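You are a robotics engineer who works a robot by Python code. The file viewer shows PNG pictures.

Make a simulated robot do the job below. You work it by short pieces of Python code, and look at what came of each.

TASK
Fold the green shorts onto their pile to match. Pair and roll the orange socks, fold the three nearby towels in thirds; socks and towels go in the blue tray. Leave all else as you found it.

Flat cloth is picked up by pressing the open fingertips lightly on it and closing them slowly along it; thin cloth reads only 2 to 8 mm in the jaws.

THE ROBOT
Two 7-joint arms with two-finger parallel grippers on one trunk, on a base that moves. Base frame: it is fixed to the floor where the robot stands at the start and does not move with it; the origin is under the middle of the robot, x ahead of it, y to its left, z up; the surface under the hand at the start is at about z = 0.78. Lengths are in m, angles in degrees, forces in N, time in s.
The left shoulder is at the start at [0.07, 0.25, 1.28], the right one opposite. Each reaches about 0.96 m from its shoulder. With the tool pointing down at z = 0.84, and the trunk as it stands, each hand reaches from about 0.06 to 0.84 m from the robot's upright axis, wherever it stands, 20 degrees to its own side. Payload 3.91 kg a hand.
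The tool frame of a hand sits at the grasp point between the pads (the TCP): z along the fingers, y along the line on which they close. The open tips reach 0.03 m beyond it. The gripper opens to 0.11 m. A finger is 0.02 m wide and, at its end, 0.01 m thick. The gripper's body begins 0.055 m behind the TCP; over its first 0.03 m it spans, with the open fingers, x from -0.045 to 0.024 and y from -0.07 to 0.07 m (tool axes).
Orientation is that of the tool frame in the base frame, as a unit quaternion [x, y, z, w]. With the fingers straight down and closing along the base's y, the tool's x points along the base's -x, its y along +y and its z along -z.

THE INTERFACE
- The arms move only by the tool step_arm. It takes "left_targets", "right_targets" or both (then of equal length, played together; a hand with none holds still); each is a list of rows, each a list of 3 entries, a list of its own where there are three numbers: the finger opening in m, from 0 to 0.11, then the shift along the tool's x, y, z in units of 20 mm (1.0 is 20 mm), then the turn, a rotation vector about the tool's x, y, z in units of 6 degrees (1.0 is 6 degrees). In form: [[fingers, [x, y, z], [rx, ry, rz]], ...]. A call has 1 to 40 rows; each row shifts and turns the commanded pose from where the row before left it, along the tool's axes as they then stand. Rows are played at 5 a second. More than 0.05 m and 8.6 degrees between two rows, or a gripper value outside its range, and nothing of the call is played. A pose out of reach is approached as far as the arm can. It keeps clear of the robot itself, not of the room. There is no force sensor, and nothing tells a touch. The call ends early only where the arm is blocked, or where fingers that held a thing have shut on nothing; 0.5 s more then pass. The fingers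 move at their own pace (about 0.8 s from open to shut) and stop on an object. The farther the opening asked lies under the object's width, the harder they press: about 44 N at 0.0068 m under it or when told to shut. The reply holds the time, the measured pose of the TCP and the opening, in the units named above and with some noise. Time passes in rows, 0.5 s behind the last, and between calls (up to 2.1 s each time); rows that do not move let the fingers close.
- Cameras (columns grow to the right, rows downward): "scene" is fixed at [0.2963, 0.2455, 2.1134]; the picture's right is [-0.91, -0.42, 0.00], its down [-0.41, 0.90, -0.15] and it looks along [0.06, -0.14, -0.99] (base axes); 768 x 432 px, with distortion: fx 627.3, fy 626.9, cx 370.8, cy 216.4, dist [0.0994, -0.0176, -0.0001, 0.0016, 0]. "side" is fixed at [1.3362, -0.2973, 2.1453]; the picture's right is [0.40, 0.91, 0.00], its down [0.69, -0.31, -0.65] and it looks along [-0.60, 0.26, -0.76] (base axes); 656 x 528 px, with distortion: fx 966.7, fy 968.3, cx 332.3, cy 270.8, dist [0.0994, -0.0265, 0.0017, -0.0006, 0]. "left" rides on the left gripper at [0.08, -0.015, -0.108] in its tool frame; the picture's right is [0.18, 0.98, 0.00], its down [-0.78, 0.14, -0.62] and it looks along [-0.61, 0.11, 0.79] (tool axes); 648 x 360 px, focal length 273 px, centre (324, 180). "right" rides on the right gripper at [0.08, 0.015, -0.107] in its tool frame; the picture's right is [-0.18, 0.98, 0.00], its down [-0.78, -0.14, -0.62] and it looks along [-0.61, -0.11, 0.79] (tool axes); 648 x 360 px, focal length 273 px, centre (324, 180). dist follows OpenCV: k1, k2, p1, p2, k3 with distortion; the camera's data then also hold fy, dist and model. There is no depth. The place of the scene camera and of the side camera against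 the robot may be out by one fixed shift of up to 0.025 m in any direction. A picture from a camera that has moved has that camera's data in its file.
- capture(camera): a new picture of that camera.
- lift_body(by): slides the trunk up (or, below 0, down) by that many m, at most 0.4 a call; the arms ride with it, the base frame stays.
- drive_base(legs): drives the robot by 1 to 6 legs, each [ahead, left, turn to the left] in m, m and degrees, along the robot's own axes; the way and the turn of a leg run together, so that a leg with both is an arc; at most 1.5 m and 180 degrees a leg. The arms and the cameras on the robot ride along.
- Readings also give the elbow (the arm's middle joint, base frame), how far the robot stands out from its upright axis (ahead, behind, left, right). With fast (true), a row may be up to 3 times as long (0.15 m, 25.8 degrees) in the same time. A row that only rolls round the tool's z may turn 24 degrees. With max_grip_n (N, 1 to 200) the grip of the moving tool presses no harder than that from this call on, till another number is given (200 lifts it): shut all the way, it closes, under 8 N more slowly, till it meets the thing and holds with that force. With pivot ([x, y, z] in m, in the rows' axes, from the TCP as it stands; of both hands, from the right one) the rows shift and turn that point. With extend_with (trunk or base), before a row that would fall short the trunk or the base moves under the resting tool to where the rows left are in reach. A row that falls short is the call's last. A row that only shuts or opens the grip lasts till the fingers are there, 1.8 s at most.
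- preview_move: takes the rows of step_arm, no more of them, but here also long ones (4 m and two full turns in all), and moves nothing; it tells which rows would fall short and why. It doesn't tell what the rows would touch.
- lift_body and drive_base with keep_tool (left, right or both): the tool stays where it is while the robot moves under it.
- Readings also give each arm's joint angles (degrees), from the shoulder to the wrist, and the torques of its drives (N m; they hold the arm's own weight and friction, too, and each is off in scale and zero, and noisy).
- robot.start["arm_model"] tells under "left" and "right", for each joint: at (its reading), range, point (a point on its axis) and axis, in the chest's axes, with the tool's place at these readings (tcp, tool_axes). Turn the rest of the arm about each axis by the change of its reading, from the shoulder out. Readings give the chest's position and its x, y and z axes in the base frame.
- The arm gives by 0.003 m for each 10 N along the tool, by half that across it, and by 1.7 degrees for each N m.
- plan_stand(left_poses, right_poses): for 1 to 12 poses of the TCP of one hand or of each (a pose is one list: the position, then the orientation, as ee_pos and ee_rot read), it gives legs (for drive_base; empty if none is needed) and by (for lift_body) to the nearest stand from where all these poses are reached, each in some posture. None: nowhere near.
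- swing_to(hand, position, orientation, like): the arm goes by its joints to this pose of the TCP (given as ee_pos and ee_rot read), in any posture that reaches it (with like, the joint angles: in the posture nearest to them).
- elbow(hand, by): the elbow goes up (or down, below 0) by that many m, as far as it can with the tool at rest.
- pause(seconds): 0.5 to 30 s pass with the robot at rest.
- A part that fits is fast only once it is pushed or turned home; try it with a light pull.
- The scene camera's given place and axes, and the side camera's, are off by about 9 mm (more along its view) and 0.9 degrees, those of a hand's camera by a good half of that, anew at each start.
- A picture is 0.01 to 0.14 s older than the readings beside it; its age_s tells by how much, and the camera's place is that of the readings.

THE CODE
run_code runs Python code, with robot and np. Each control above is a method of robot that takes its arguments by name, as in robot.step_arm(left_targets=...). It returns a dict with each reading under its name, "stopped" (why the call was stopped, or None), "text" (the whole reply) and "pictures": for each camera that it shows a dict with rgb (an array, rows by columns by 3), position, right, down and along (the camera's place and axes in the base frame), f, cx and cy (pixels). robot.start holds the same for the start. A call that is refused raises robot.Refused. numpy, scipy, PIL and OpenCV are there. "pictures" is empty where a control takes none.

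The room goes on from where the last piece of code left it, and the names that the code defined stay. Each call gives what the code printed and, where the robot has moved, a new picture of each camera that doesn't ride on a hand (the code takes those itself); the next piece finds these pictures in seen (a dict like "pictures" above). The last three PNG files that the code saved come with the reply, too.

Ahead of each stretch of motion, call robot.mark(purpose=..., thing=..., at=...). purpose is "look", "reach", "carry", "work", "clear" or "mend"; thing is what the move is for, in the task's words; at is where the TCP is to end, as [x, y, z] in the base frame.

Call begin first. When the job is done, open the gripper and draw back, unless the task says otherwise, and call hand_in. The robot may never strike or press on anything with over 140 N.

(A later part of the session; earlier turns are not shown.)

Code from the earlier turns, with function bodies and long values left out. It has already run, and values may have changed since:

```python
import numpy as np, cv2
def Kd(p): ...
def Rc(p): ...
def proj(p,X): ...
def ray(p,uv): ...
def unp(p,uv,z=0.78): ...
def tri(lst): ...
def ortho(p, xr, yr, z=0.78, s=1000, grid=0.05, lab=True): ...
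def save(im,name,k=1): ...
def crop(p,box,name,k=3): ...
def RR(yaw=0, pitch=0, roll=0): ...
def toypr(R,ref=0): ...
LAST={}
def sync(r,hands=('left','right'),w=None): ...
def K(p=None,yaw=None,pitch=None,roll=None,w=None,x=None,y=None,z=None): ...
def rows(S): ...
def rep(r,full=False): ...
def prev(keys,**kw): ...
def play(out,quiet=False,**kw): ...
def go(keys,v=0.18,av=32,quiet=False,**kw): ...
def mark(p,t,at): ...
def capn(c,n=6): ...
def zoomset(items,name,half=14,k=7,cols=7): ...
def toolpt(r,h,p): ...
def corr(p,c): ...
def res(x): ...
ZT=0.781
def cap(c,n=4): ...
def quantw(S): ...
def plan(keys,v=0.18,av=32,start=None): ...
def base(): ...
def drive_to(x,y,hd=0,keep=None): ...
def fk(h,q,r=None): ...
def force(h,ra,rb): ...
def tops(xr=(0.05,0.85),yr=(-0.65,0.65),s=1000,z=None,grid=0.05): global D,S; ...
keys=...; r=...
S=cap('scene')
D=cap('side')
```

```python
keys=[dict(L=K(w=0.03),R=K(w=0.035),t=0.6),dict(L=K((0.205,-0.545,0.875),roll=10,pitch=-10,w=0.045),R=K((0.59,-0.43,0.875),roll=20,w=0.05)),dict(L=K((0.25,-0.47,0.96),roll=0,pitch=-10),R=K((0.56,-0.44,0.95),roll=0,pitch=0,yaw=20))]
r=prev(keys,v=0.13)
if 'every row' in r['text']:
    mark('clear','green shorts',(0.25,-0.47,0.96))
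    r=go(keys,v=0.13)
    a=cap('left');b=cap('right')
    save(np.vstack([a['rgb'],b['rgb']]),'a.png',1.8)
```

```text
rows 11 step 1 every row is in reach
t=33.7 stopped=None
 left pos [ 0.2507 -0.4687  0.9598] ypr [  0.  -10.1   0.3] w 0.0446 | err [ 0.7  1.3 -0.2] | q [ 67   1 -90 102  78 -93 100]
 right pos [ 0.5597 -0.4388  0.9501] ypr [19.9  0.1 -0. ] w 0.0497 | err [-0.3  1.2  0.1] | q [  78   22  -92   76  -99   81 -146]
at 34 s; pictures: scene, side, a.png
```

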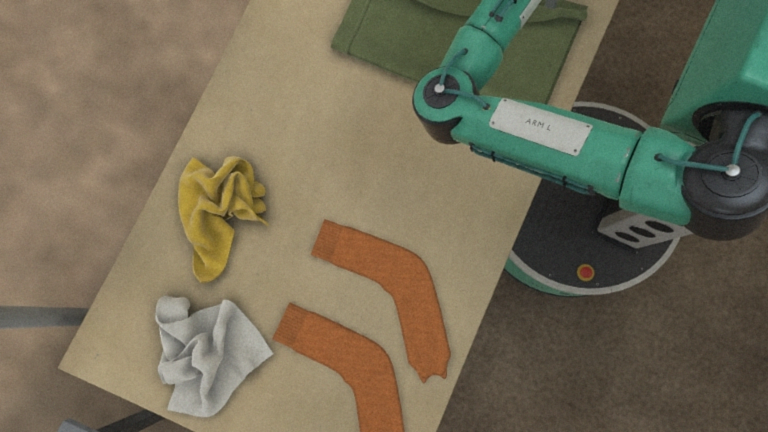

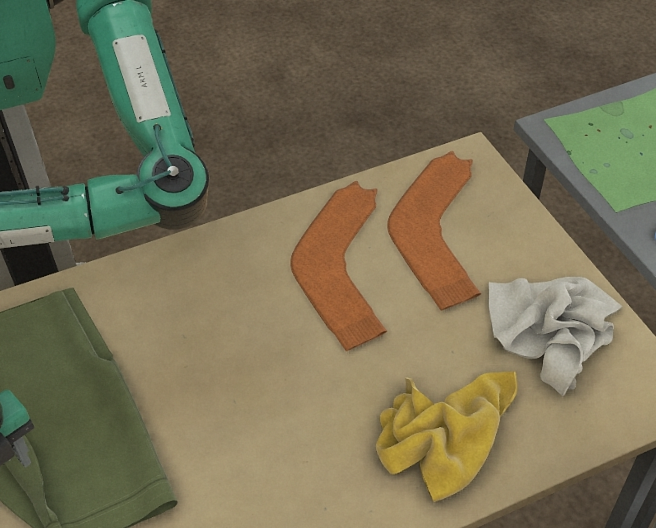

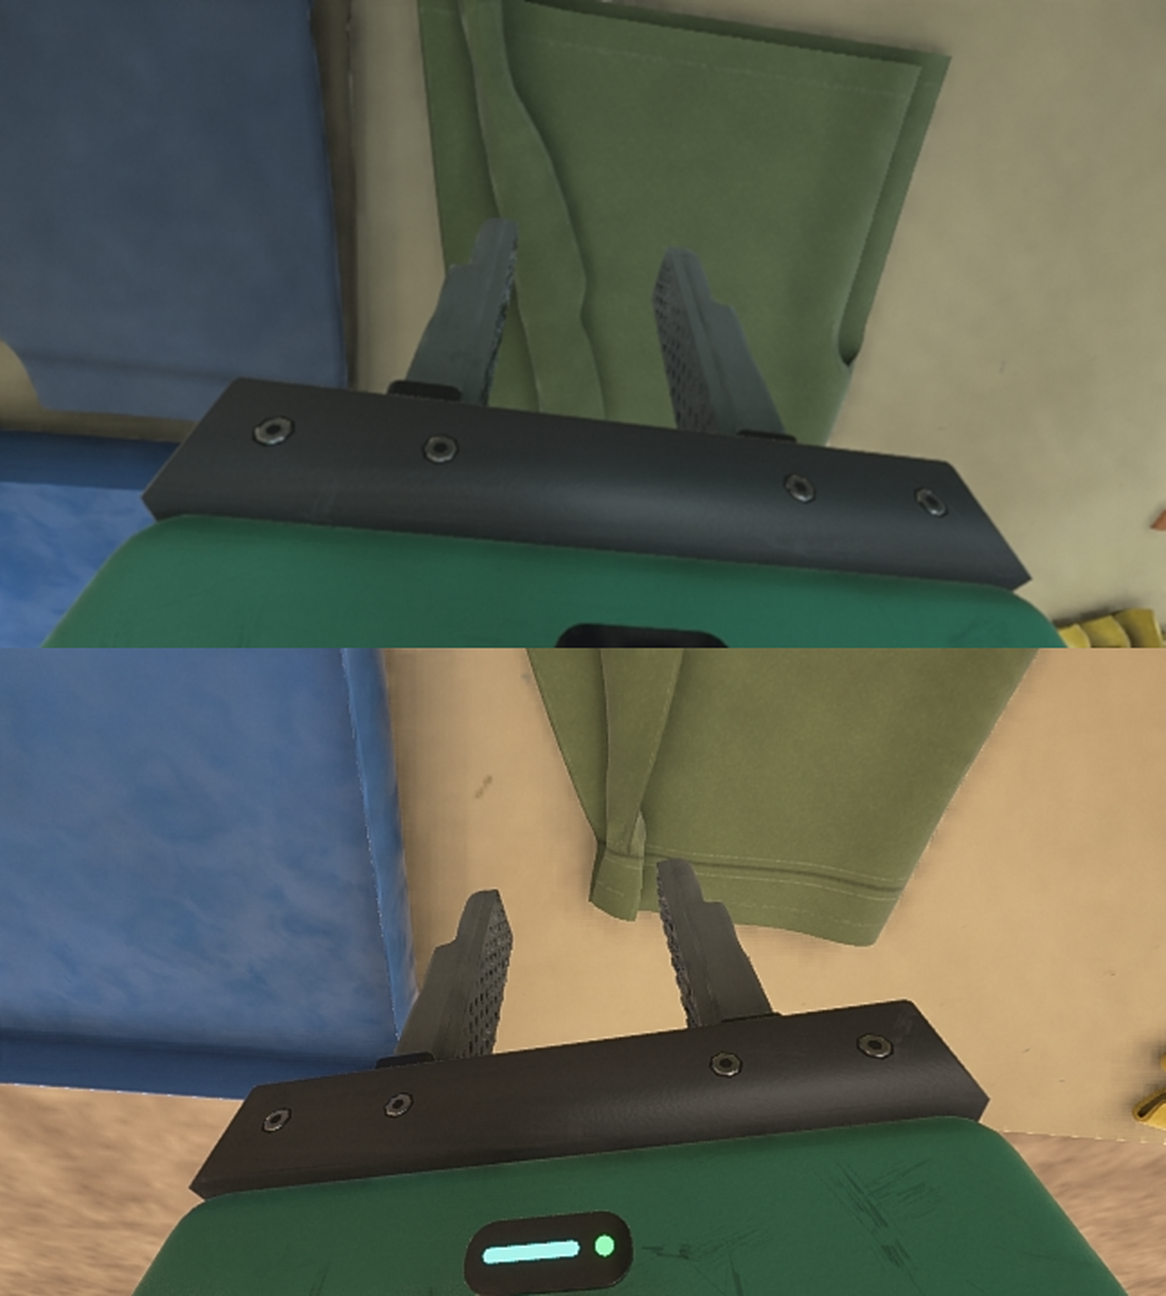

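```python
S=cap('scene');D=cap('side')
z=ZT+.009
xr=(0.12,0.68);yr=(-0.60,-0.32)
save(np.hstack([ortho(p,xr,yr,z=z,s=1500,grid=0.04) for p in (a,b,S,D)]),'o1.png')
```

```text
at 34 s; pictures: o1.png
```

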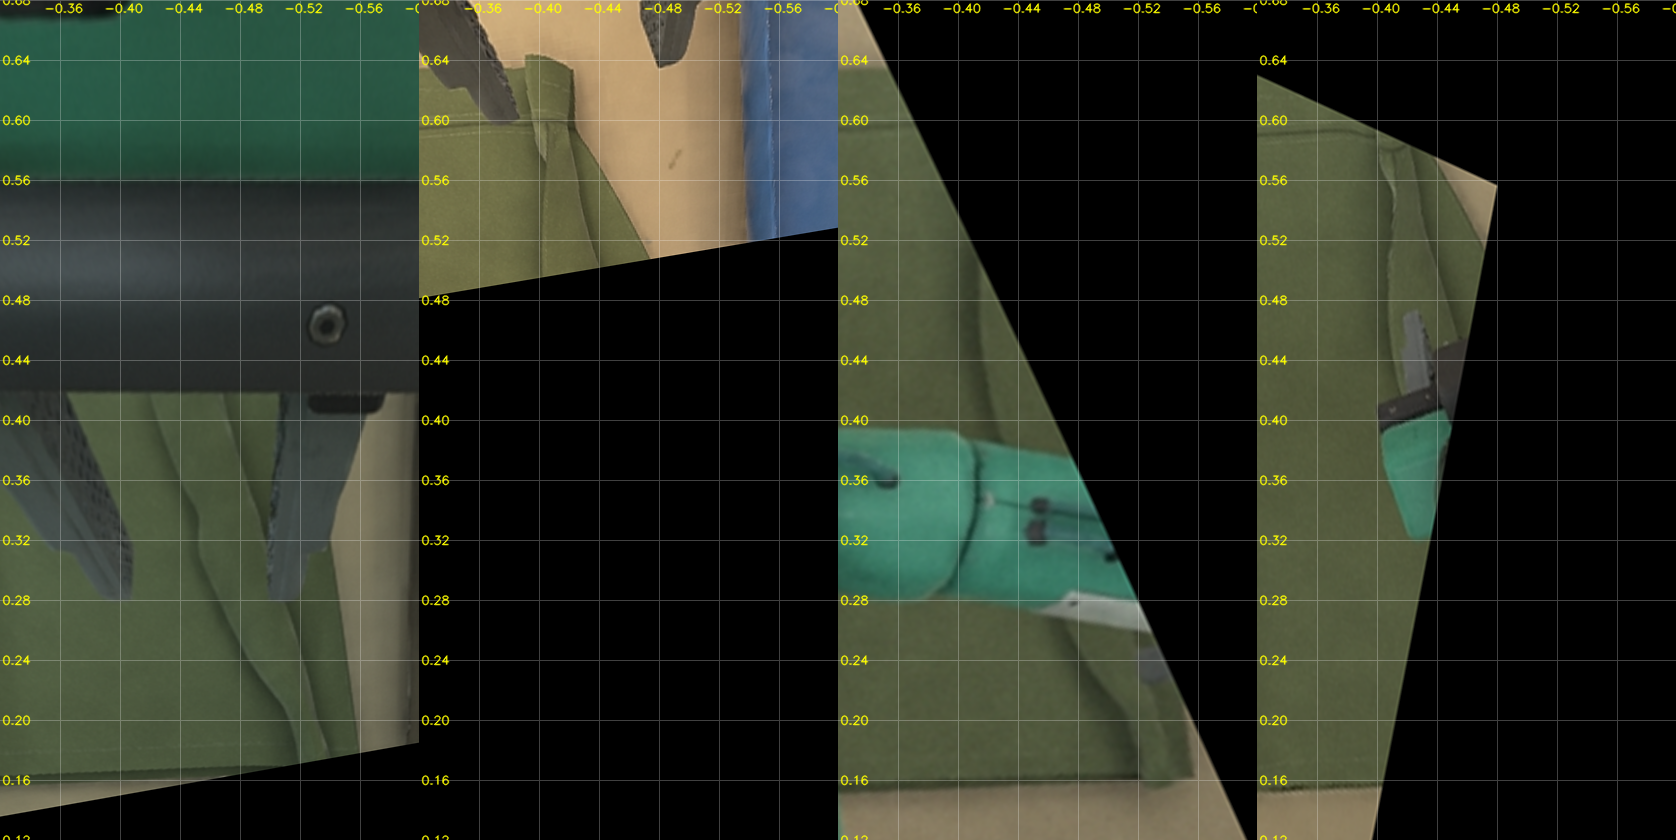

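```python
keys=[dict(L=K((0.29,-0.33,0.90),yaw=-55,pitch=20,roll=0,w=0.03),R=K((0.43,-0.39,0.88),yaw=-80,pitch=0,roll=0,w=0.07),av=40),dict(L=K((0.29,-0.31,0.8135),yaw=-70,pitch=28),R=K((0.405,-0.39,0.8145),yaw=-80),v=0.1)]
r=prev(keys,v=0.16)
if 'every row' in r['text']:
    mark('mend','green shorts',(0.405,-0.39,0.815))
    r=go(keys,v=0.16)
    a=cap('left');b=cap('right')
    save(np.vstack([a['rgb'],b['rgb']]),'a.png',1.8)
```

```text
rows 24 step 1 every row is in reach
t=38.9 stopped=None
 left pos [ 0.2899 -0.3078  0.8164] ypr [-69.9  28.3   0.1] w 0.0297 | err [-0.1  2.2  2.9] | q [  66   34 -114  116   36  -44   33]
 right pos [ 0.4058 -0.3881  0.8165] ypr [-79.6   0.    0.2] w 0.0697 | err [0.8 1.9 2. ] | q [  61   23  -93   92 -118   77  -27]
at 39 s; pictures: scene, side, a.png
```

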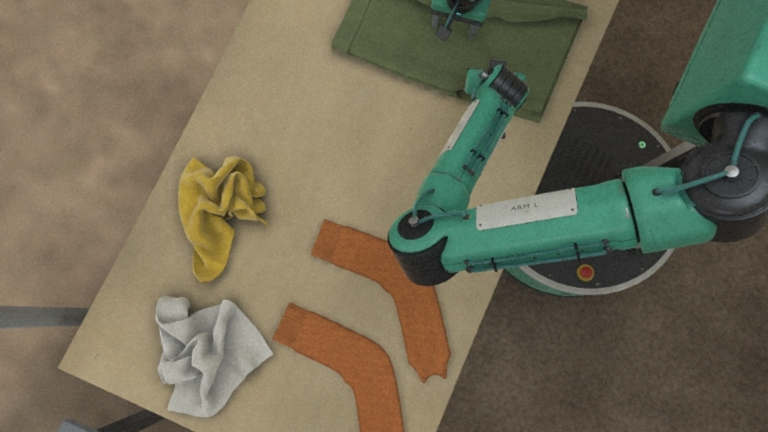

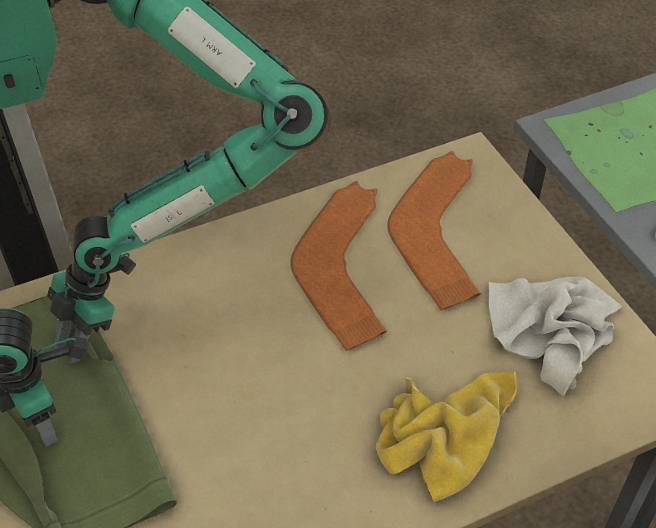

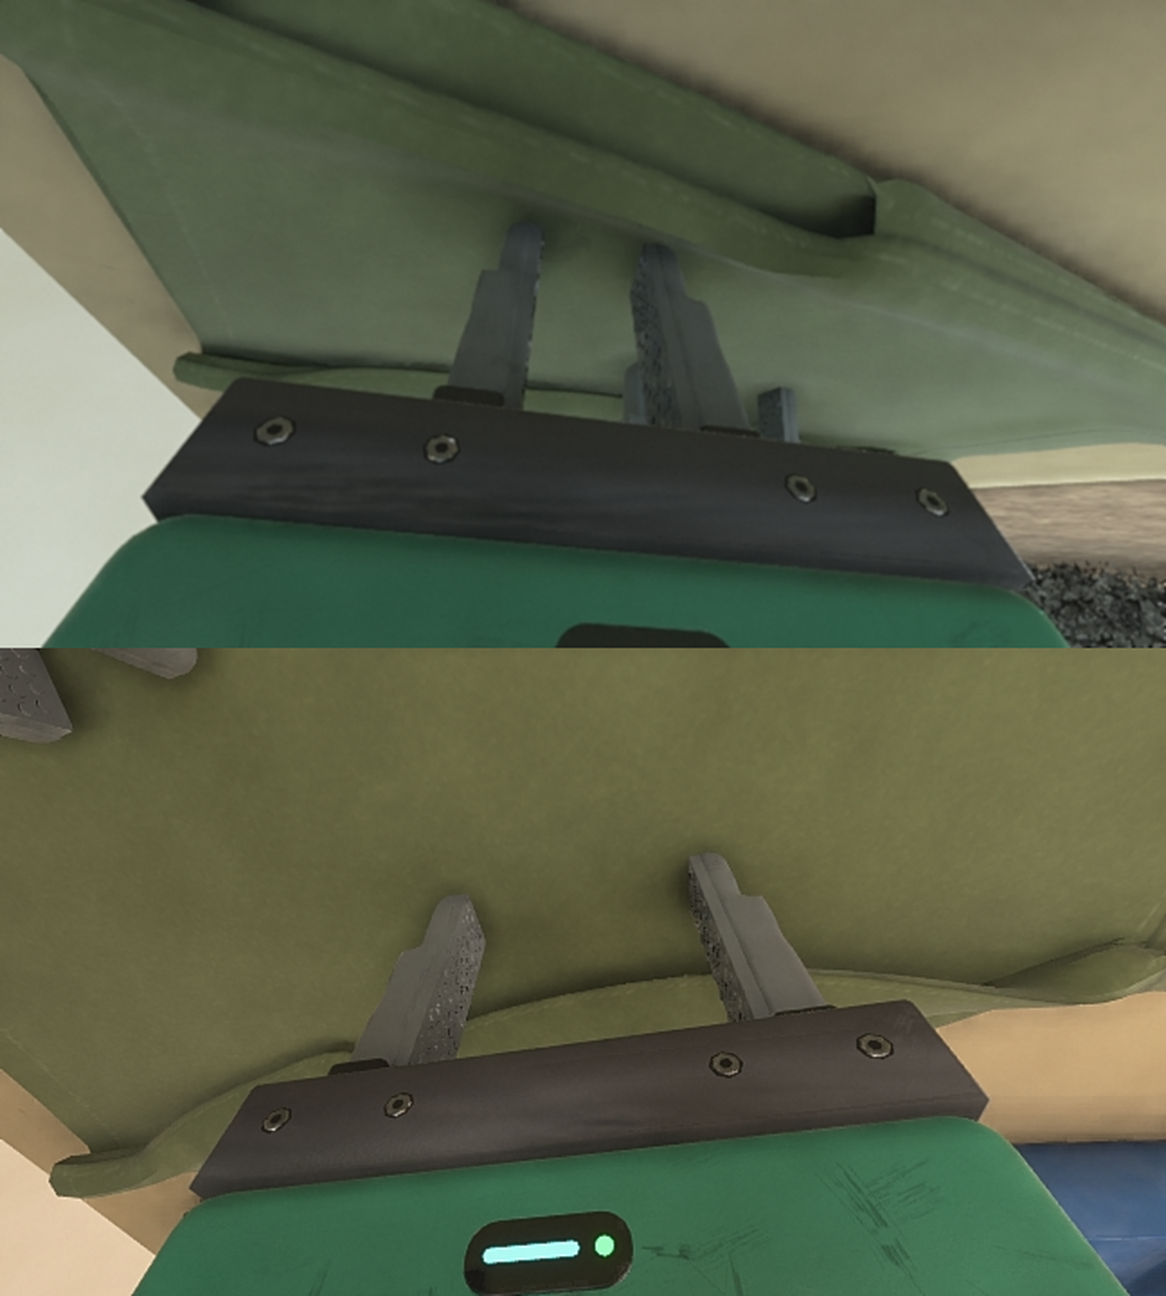

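```python
mark('mend','green shorts',(0.40,-0.51,0.818))
r=go([dict(R=K(z=0.818,y=-0.395),t=0.3),dict(R=K(x=0.405,y=-0.505,w=0.10),v=0.08)])
b=cap('right'); save(b['rgb'],'a.png',2)
save(ortho(b,(0.12,0.68),(-0.62,-0.38),z=ZT+.008,s=1500,grid=0.04),'o1.png')
```

```text
t=41.2 stopped=None
 left pos [ 0.29   -0.3079  0.8164] ypr [-69.9  28.3   0.1] w 0.0296 | err [0.  2.1 2.9] | q [  66   34 -114  116   36  -44   33]
 right pos [ 0.405  -0.5038  0.8175] ypr [-80.    0.    0.2] w 0.0997 | err [ 0.   1.2 -0.5] | q [  61   38  -93   99 -117   74  -34]
at 41 s; pictures: scene, side, a.png, o1.png
```

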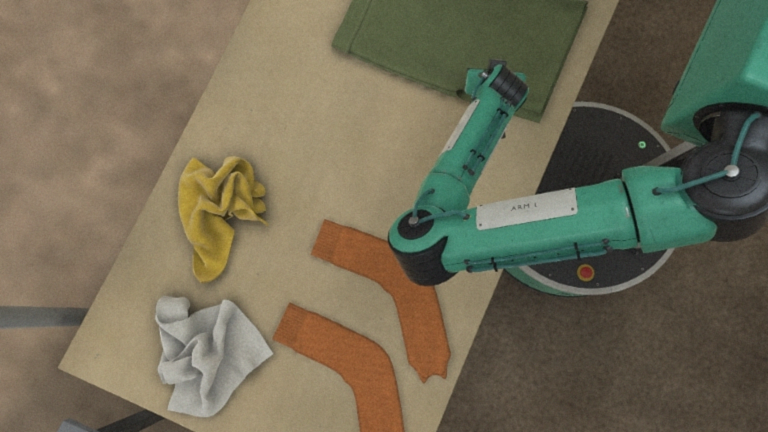

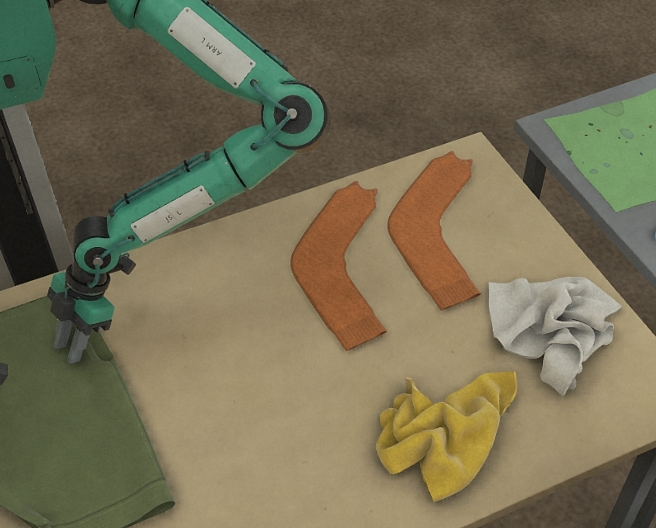

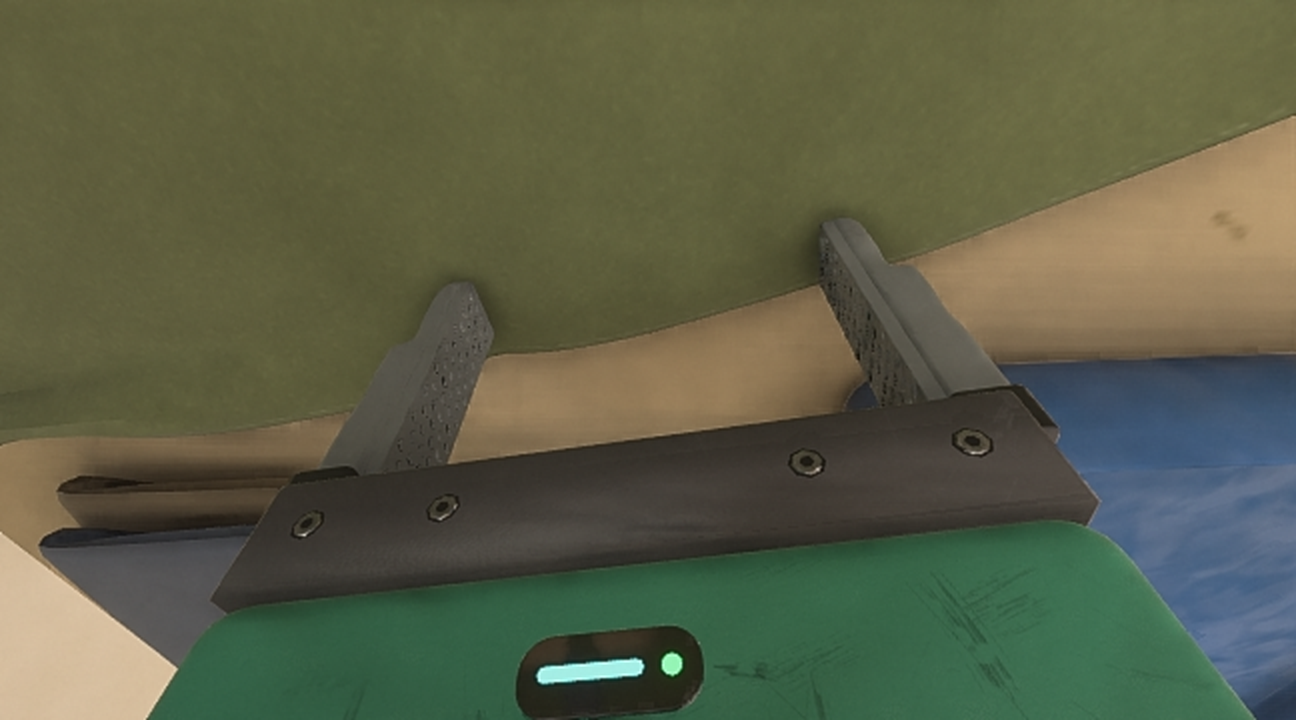

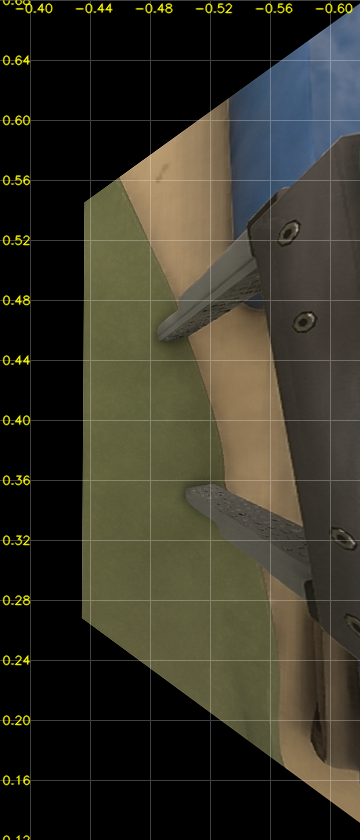

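```python
keys=[dict(L=K((0.33,-0.295,0.865),w=0.04),R=K((0.43,-0.49,0.87),w=0.08)),dict(L=K((0.615,-0.265,0.865),yaw=-90,pitch=12,roll=-5,w=0.055),R=K((0.615,-0.408,0.865),yaw=-90,pitch=-14,roll=-5,w=0.055))]
r=prev(keys+[dict(L=K(x=0.62,z=0.81),R=K(x=0.62,z=0.81))],v=0.18)
if 'every row' in r['text']:
    mark('reach','green shorts',(0.615,-0.265,0.865))
    r=go(keys,v=0.18)
    a=cap('left');b=cap('right');D=cap('side');S=cap('scene')
    save(np.vstack([a['rgb'],b['rgb']]),'a.png',1.8)
    save(np.hstack([ortho(p,(0.5,0.72),(-0.5,-0.2),z=ZT+.01,s=2000,grid=0.02) for p in (a,b,D)]),'o1.png')
```

```text
rows 12 step 1 every row is in reach
t=44.4 stopped=None
 left pos [ 0.6154 -0.264   0.8657] ypr [-90.  12.  -5.] w 0.0546 | err [0.4 1.  0.7] | q [  78   11 -108   47  109  -65  -59]
 right pos [ 0.6156 -0.4078  0.8651] ypr [-90.  -14.2  -4.9] w 0.0547 | err [0.6 0.2 0.1] | q [ 67  11 -80  47 -95  75 -58]
at 44 s; pictures: scene, side, a.png, o1.png
```

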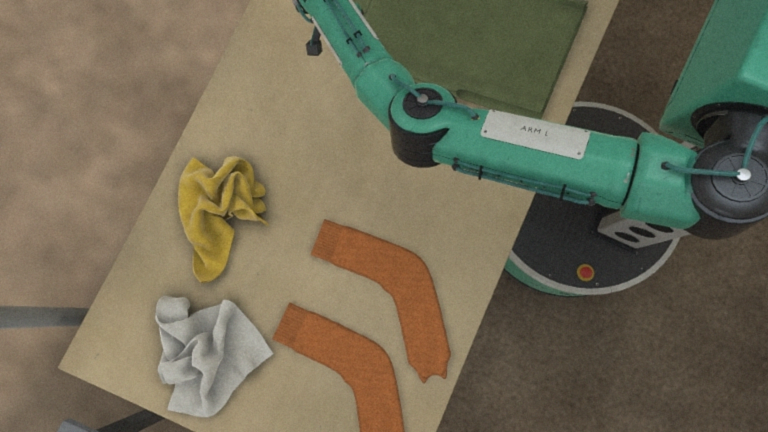

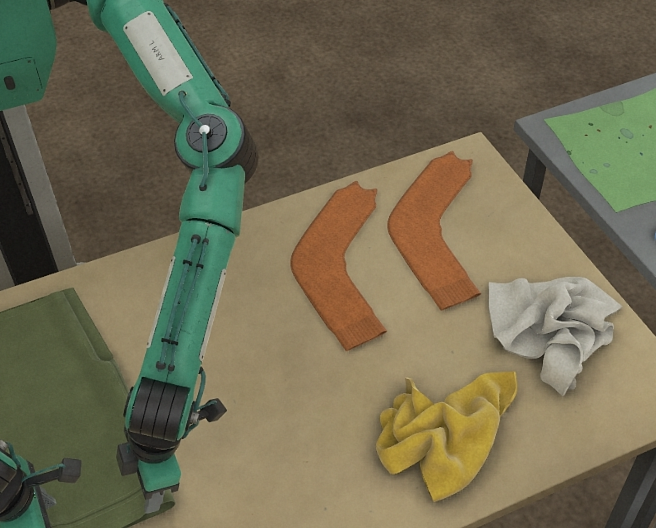

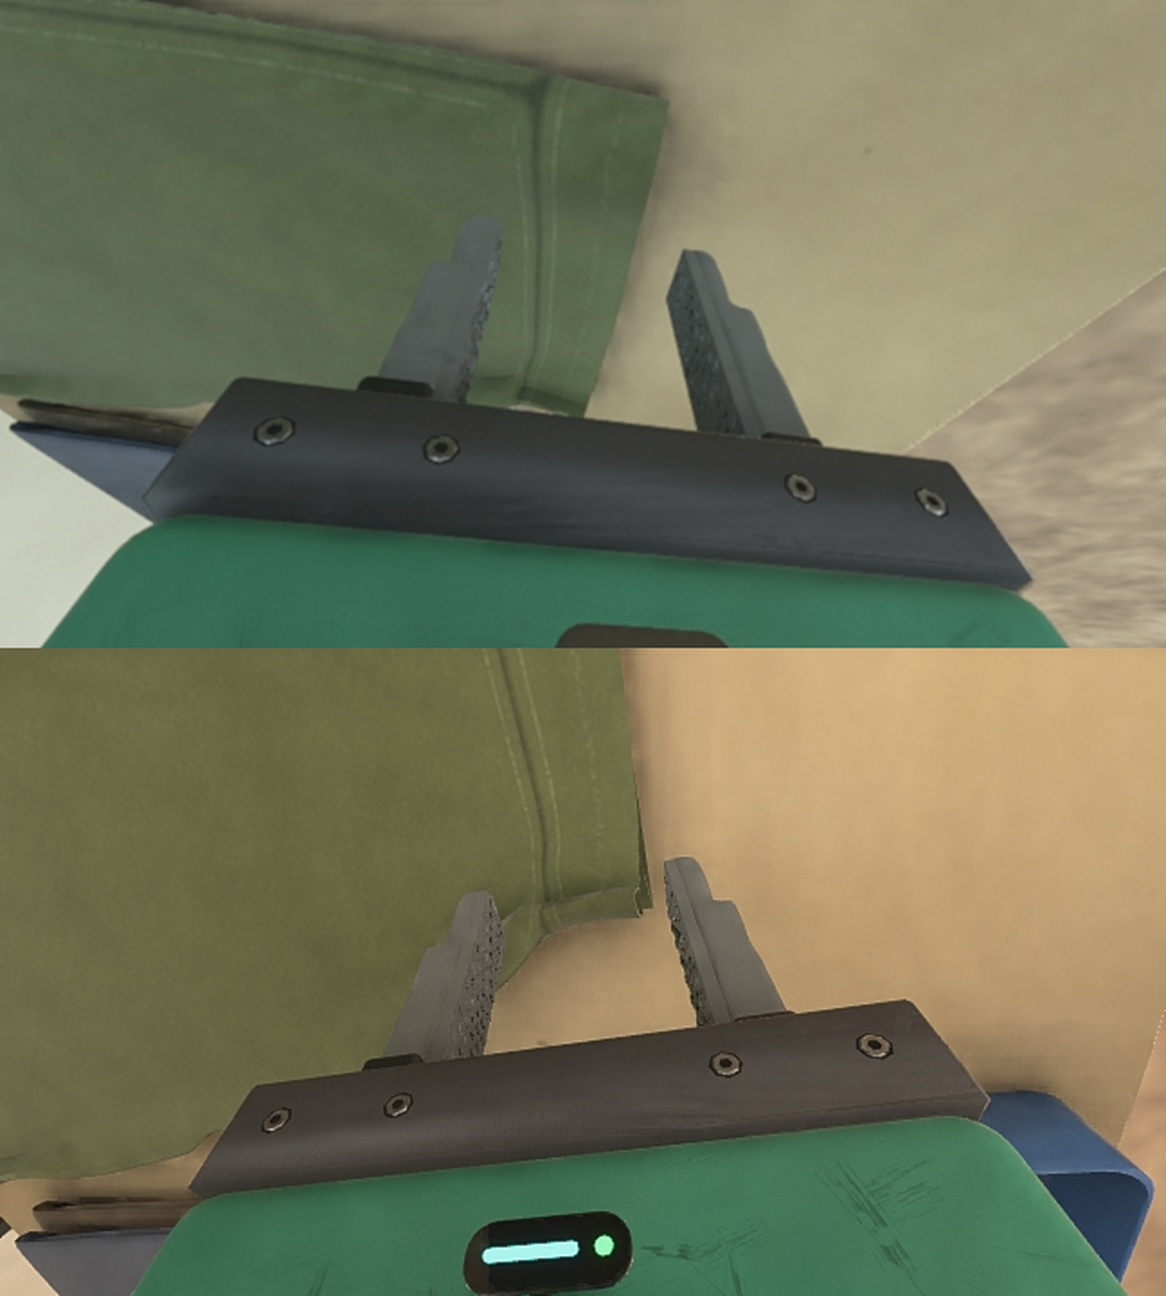

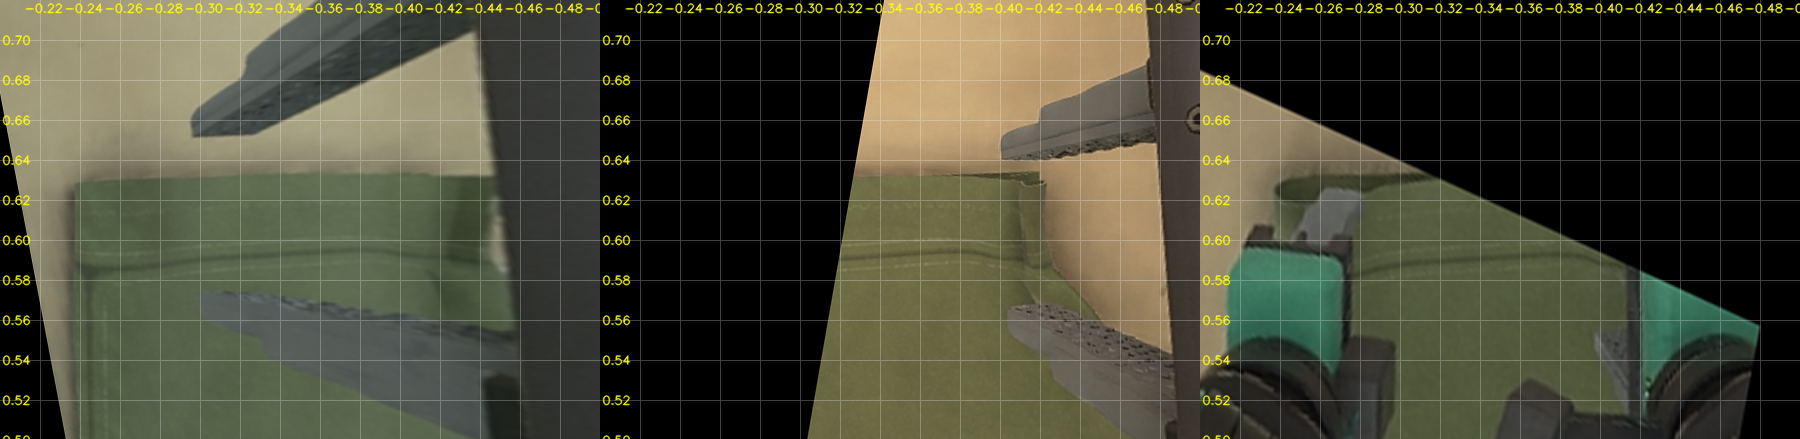

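```python
mark('reach','green shorts',(0.616,-0.257,0.813))
r=go([dict(L=K((0.616,-0.257,0.8115)),R=K((0.618,-0.402,0.8125)))],v=0.07)
a=cap('left');b=cap('right')
save(np.hstack([a['rgb'][40:240,200:450],b['rgb'][40:240,200:450]]),'a.png',3)
```

```text
t=45.5 stopped=None
 left pos [ 0.6164 -0.2565  0.8163] ypr [-90.   12.1  -5. ] w 0.0544 | err [0.4 0.5 4.8] | q [  73    8 -106   38  108  -64  -65]
 right pos [ 0.6188 -0.4019  0.8166] ypr [-89.9 -14.2  -4.7] w 0.0546 | err [0.8 0.1 4.1] | q [ 65   6 -80  36 -95  71 -64]
at 46 s; pictures: scene, side, a.png
```

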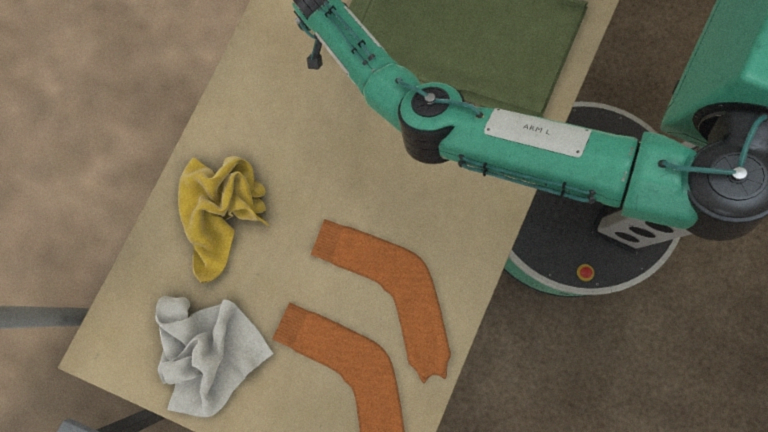

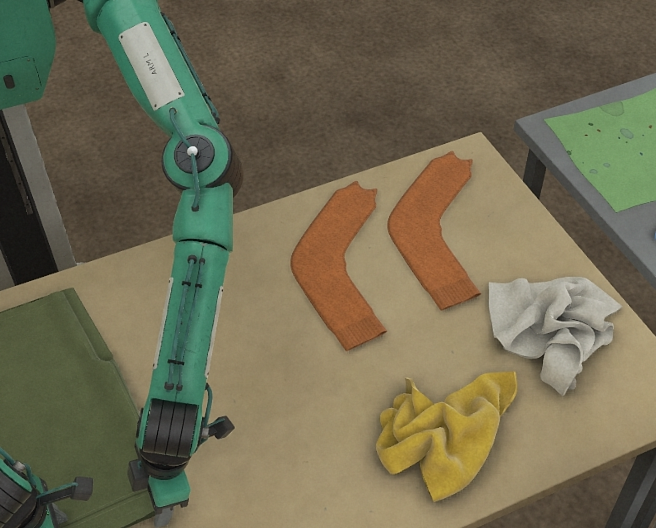

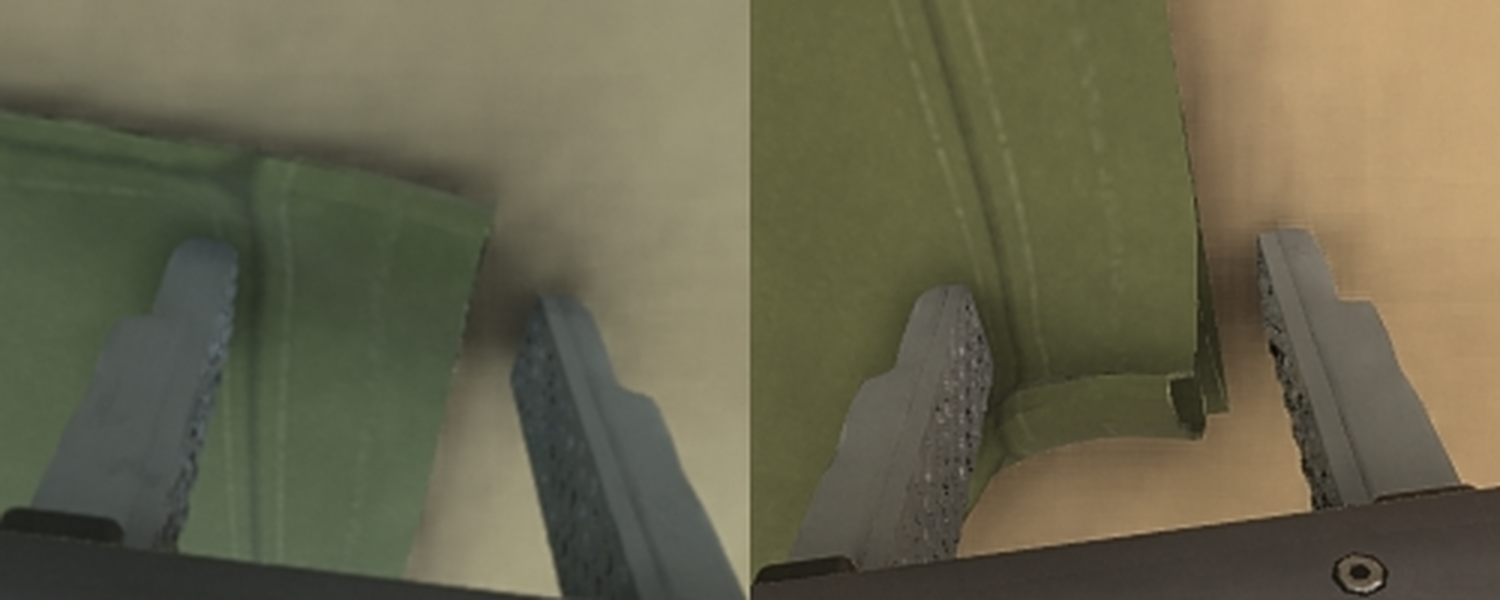

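```python
mark('reach','green shorts',(0.606,-0.257,0.813))
r=go([dict(L=K(x=0.606,z=0.8125,w=0),R=K(x=0.608,z=0.813,w=0),t=1.8),dict(L=K(),t=0.4)])
a=cap('left');b=cap('right')
save(np.hstack([a['rgb'][40:240,200:450],b['rgb'][40:240,200:450]]),'a.png',3)
```

```text
t=48.0 stopped=None
 left pos [ 0.6081 -0.2559  0.8174] ypr [-89.9  12.3  -4.9] w 0.0073 | err [2.1 1.1 4.9] | q [  74    9 -108   42  109  -62  -63]
 right pos [ 0.6106 -0.4006  0.8181] ypr [-90.  -14.4  -4.8] w 0.0121 | err [2.6 1.4 5.1] | q [ 64   8 -81  40 -96  71 -62]
at 48 s; pictures: scene, side, a.png
```

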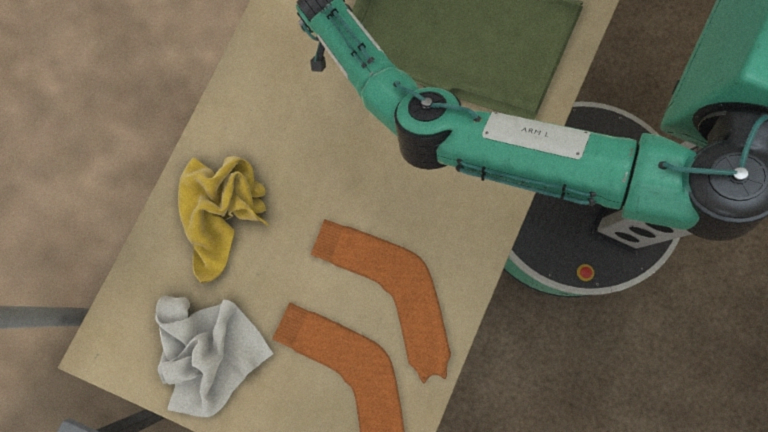

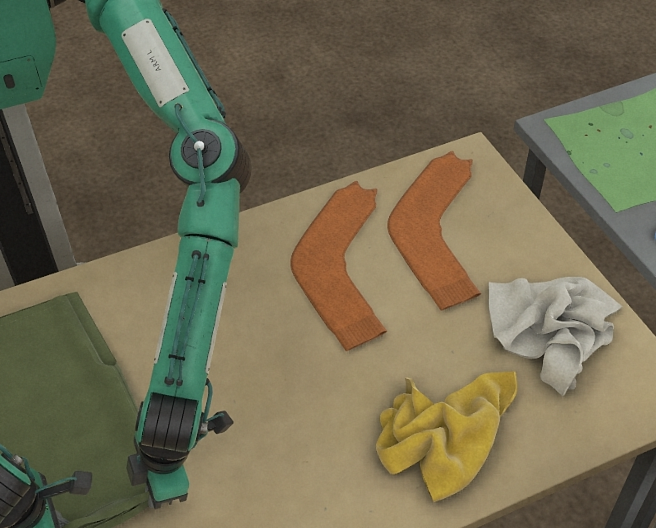

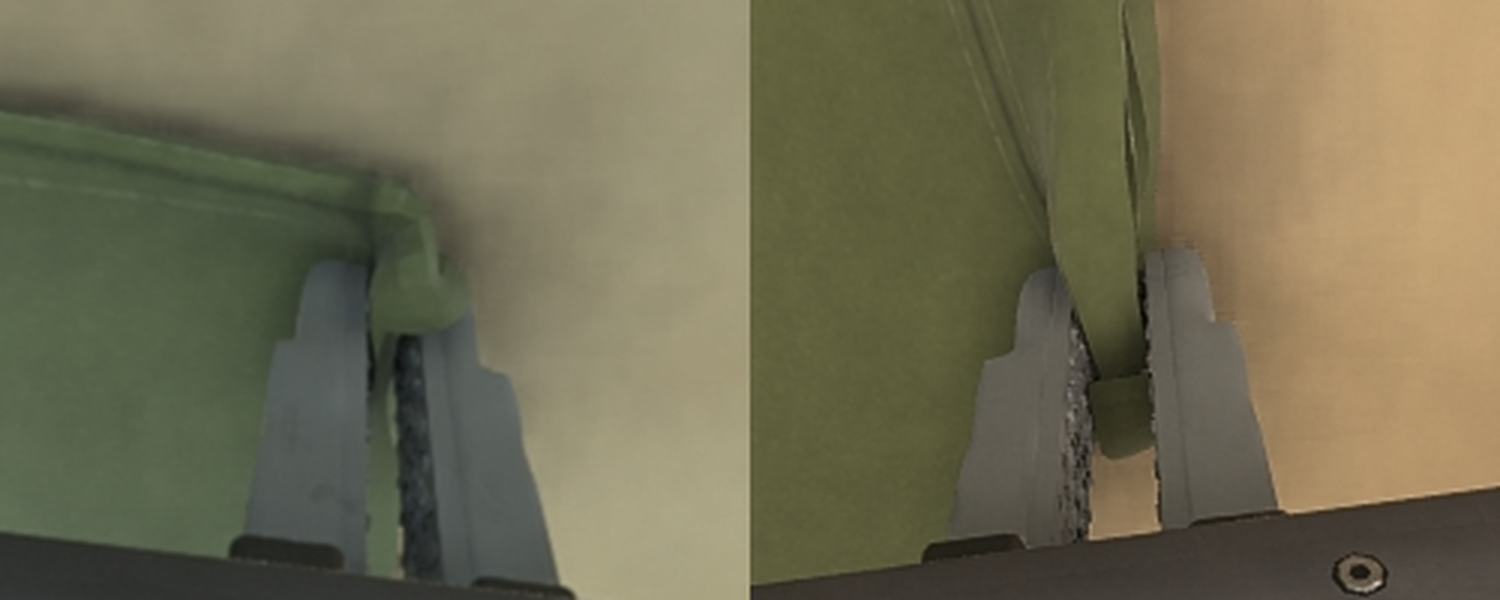

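```python
def trunk(by,keep=None):
    r=robot.lift_body(by=by,**({'keep_tool':keep} if keep else {})); LAST.update(r); sync(r); print('chest',r['chest position']); rep(r)
    if r['stopped']: print(r['text'])
    return r
keys=[dict(L=K((0.57,-0.257,0.91),roll=0),R=K((0.572,-0.402,0.91),roll=0)),dict(L=K((0.38,-0.257,1.19),roll=20),R=K((0.38,-0.402,1.19),roll=20))]
r=prev(keys,v=0.15)
if 'every row' in r['text']:
    mark('carry','green shorts',(0.38,-0.257,1.31))
    r=go(keys,v=0.15)
    r=trunk(0.12); rep(r,True); print(r['stands out'])
    a=cap('left');b=cap('right')
    save(np.vstack([a['rgb'],b['rgb']]),'a.png',1.8)
```

```text
rows 15 step 1 every row is in reach
t=51.6 stopped=None
 left pos [ 0.3805 -0.2557  1.1902] ypr [-90.   11.9  19.8] w 0.0065 | err [0.5 1.3 0.2] | q [ 120   37 -108  126   90  -64    1]
 right pos [ 0.38   -0.4011  1.1896] ypr [-89.8 -14.1  19.8] w 0.0112 | err [ 0.   0.9 -0.4] | q [  87   35  -72  125 -103   91    0]
chest [-0.1101, -0.3413, 1.4001]
t=53.6 stopped=None
 left pos [ 0.3805 -0.2557  1.3097] ypr [-90.1  11.8  19.8] w 0.0065 | err [0. 0. 0.] | q [ 120   38 -108  126   90  -64    1]
 right pos [ 0.3804 -0.4015  1.3086] ypr [-89.7 -14.1  19.8] w 0.0112 | err [0. 0. 0.] | q [  87   35  -73  125 -103   90    0]
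t=53.6 stopped=None
 left pos [ 0.3805 -0.2557  1.3097] ypr [-90.1  11.8  19.8] w 0.0065 | err [0. 0. 0.] | q [ 120   38 -108  126   90  -64    1] elbow [0.2411, 0.138, 1.5601] tq [18.59, -0.2, 9.34, -1.77, -0.41, -0.41, 0.1]
 right pos [ 0.3804 -0.4015  1.3086] ypr [-89.7 -14.1  19.8] w 0.0112 | err [0. 0. 0.] | q [  87   35  -73  125 -103   90    0] elbow [0.2941, -0.8041, 1.3911] tq [20.69, 1.81, 10.97, -0.52, -0.45, 0.36, -0.21]
[0.53, 0.29, 0.56, 0.54]
at 54 s; pictures: scene, side, a.png
```

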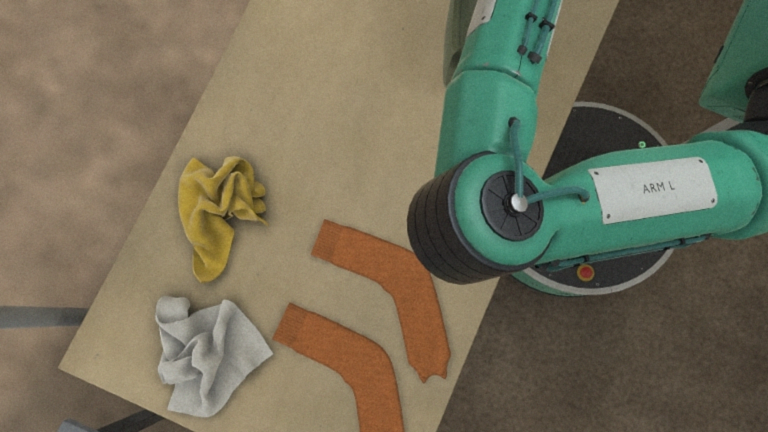

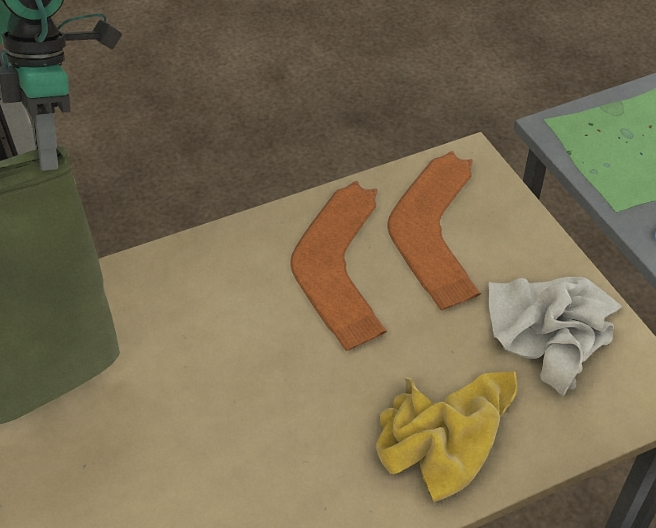

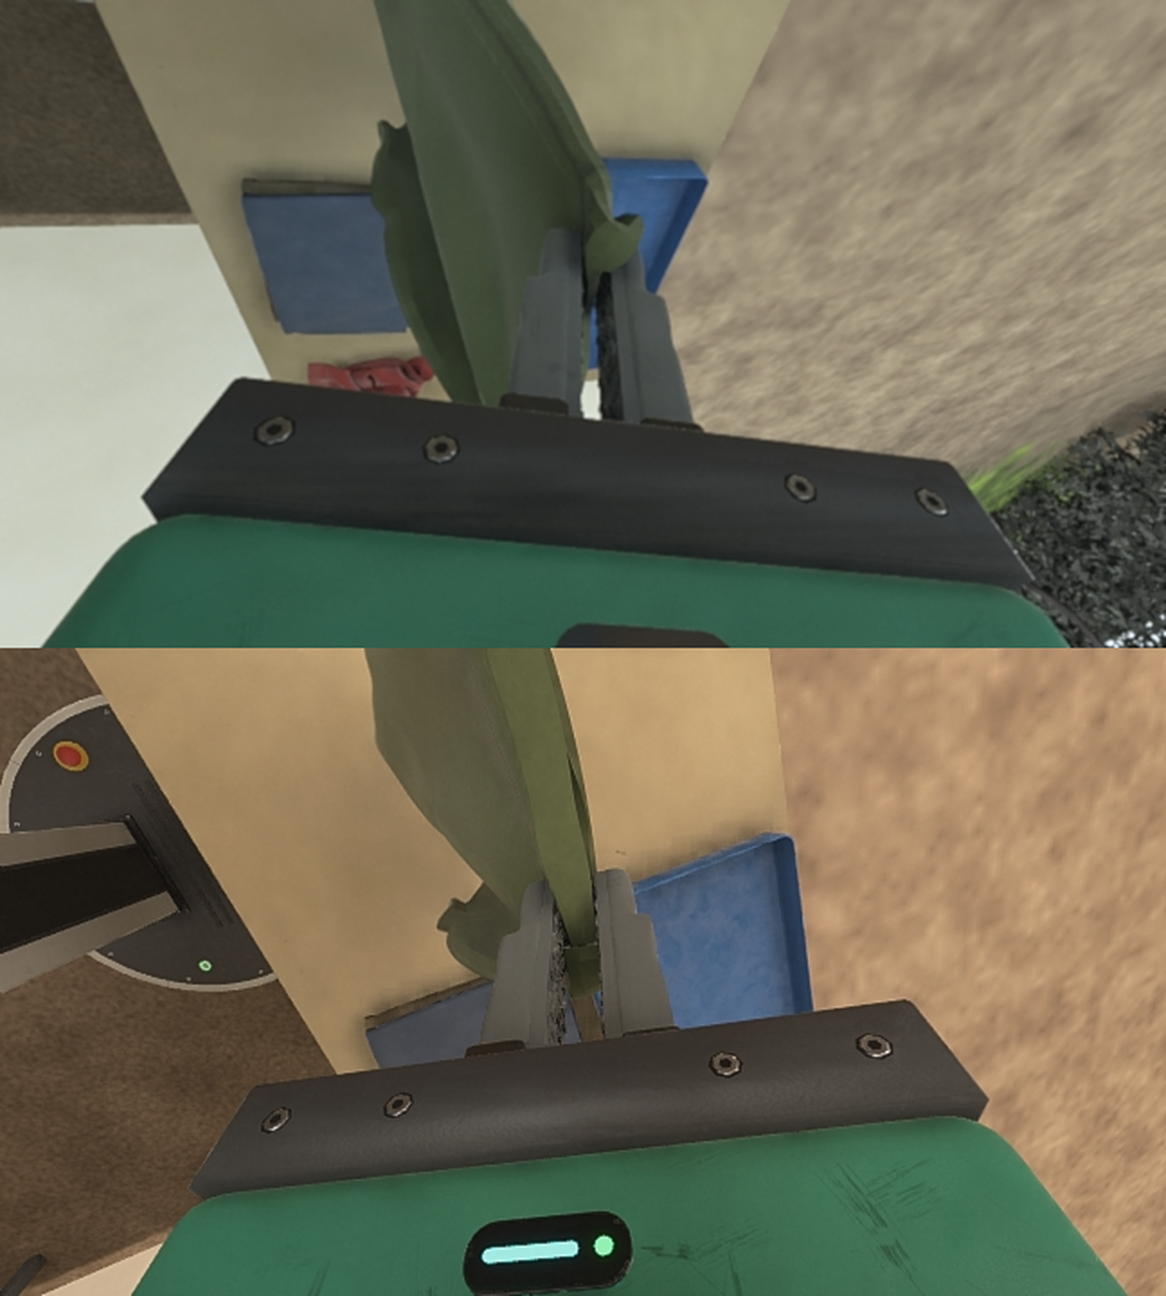

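```python
a=cap('left');b=cap('right');D=cap('side');S=cap('scene')
print('outer hem',tri([(a,(386/1.8,122/1.8)),(b,(456/1.8,(900-648)/1.8))]))
for z in (0.83,0.85): print(z,unp(D,[(118,354),(90,376),(40,402),(2,421)],z).round(3))
print(unp(S,[(449,87),(443,70)],0.845))
crop(S,(400,0,520,120),'b.png',6)
save(np.hstack([a['rgb'][0:230,160:400],b['rgb'][0:230,160:400]]),'a.png',3)
```

```text
outer hem (array([ 0.34344639, -0.46567034,  0.85712431]), array([0.0001, 0.0001]))
0.83 [[ 0.357 -0.243  0.83 ]
 [ 0.381 -0.295  0.83 ]
 [ 0.396 -0.378  0.83 ]
 [ 0.407 -0.438  0.83 ]]
0.85 [[ 0.372 -0.244  0.85 ]
 [ 0.395 -0.295  0.85 ]
 [ 0.411 -0.377  0.85 ]
 [ 0.421 -0.435  0.85 ]]
[[ 0.35355189 -0.24289817  0.845     ]
 [ 0.38032987 -0.27095297  0.845     ]]
at 56 s; pictures: b.png, a.png
```

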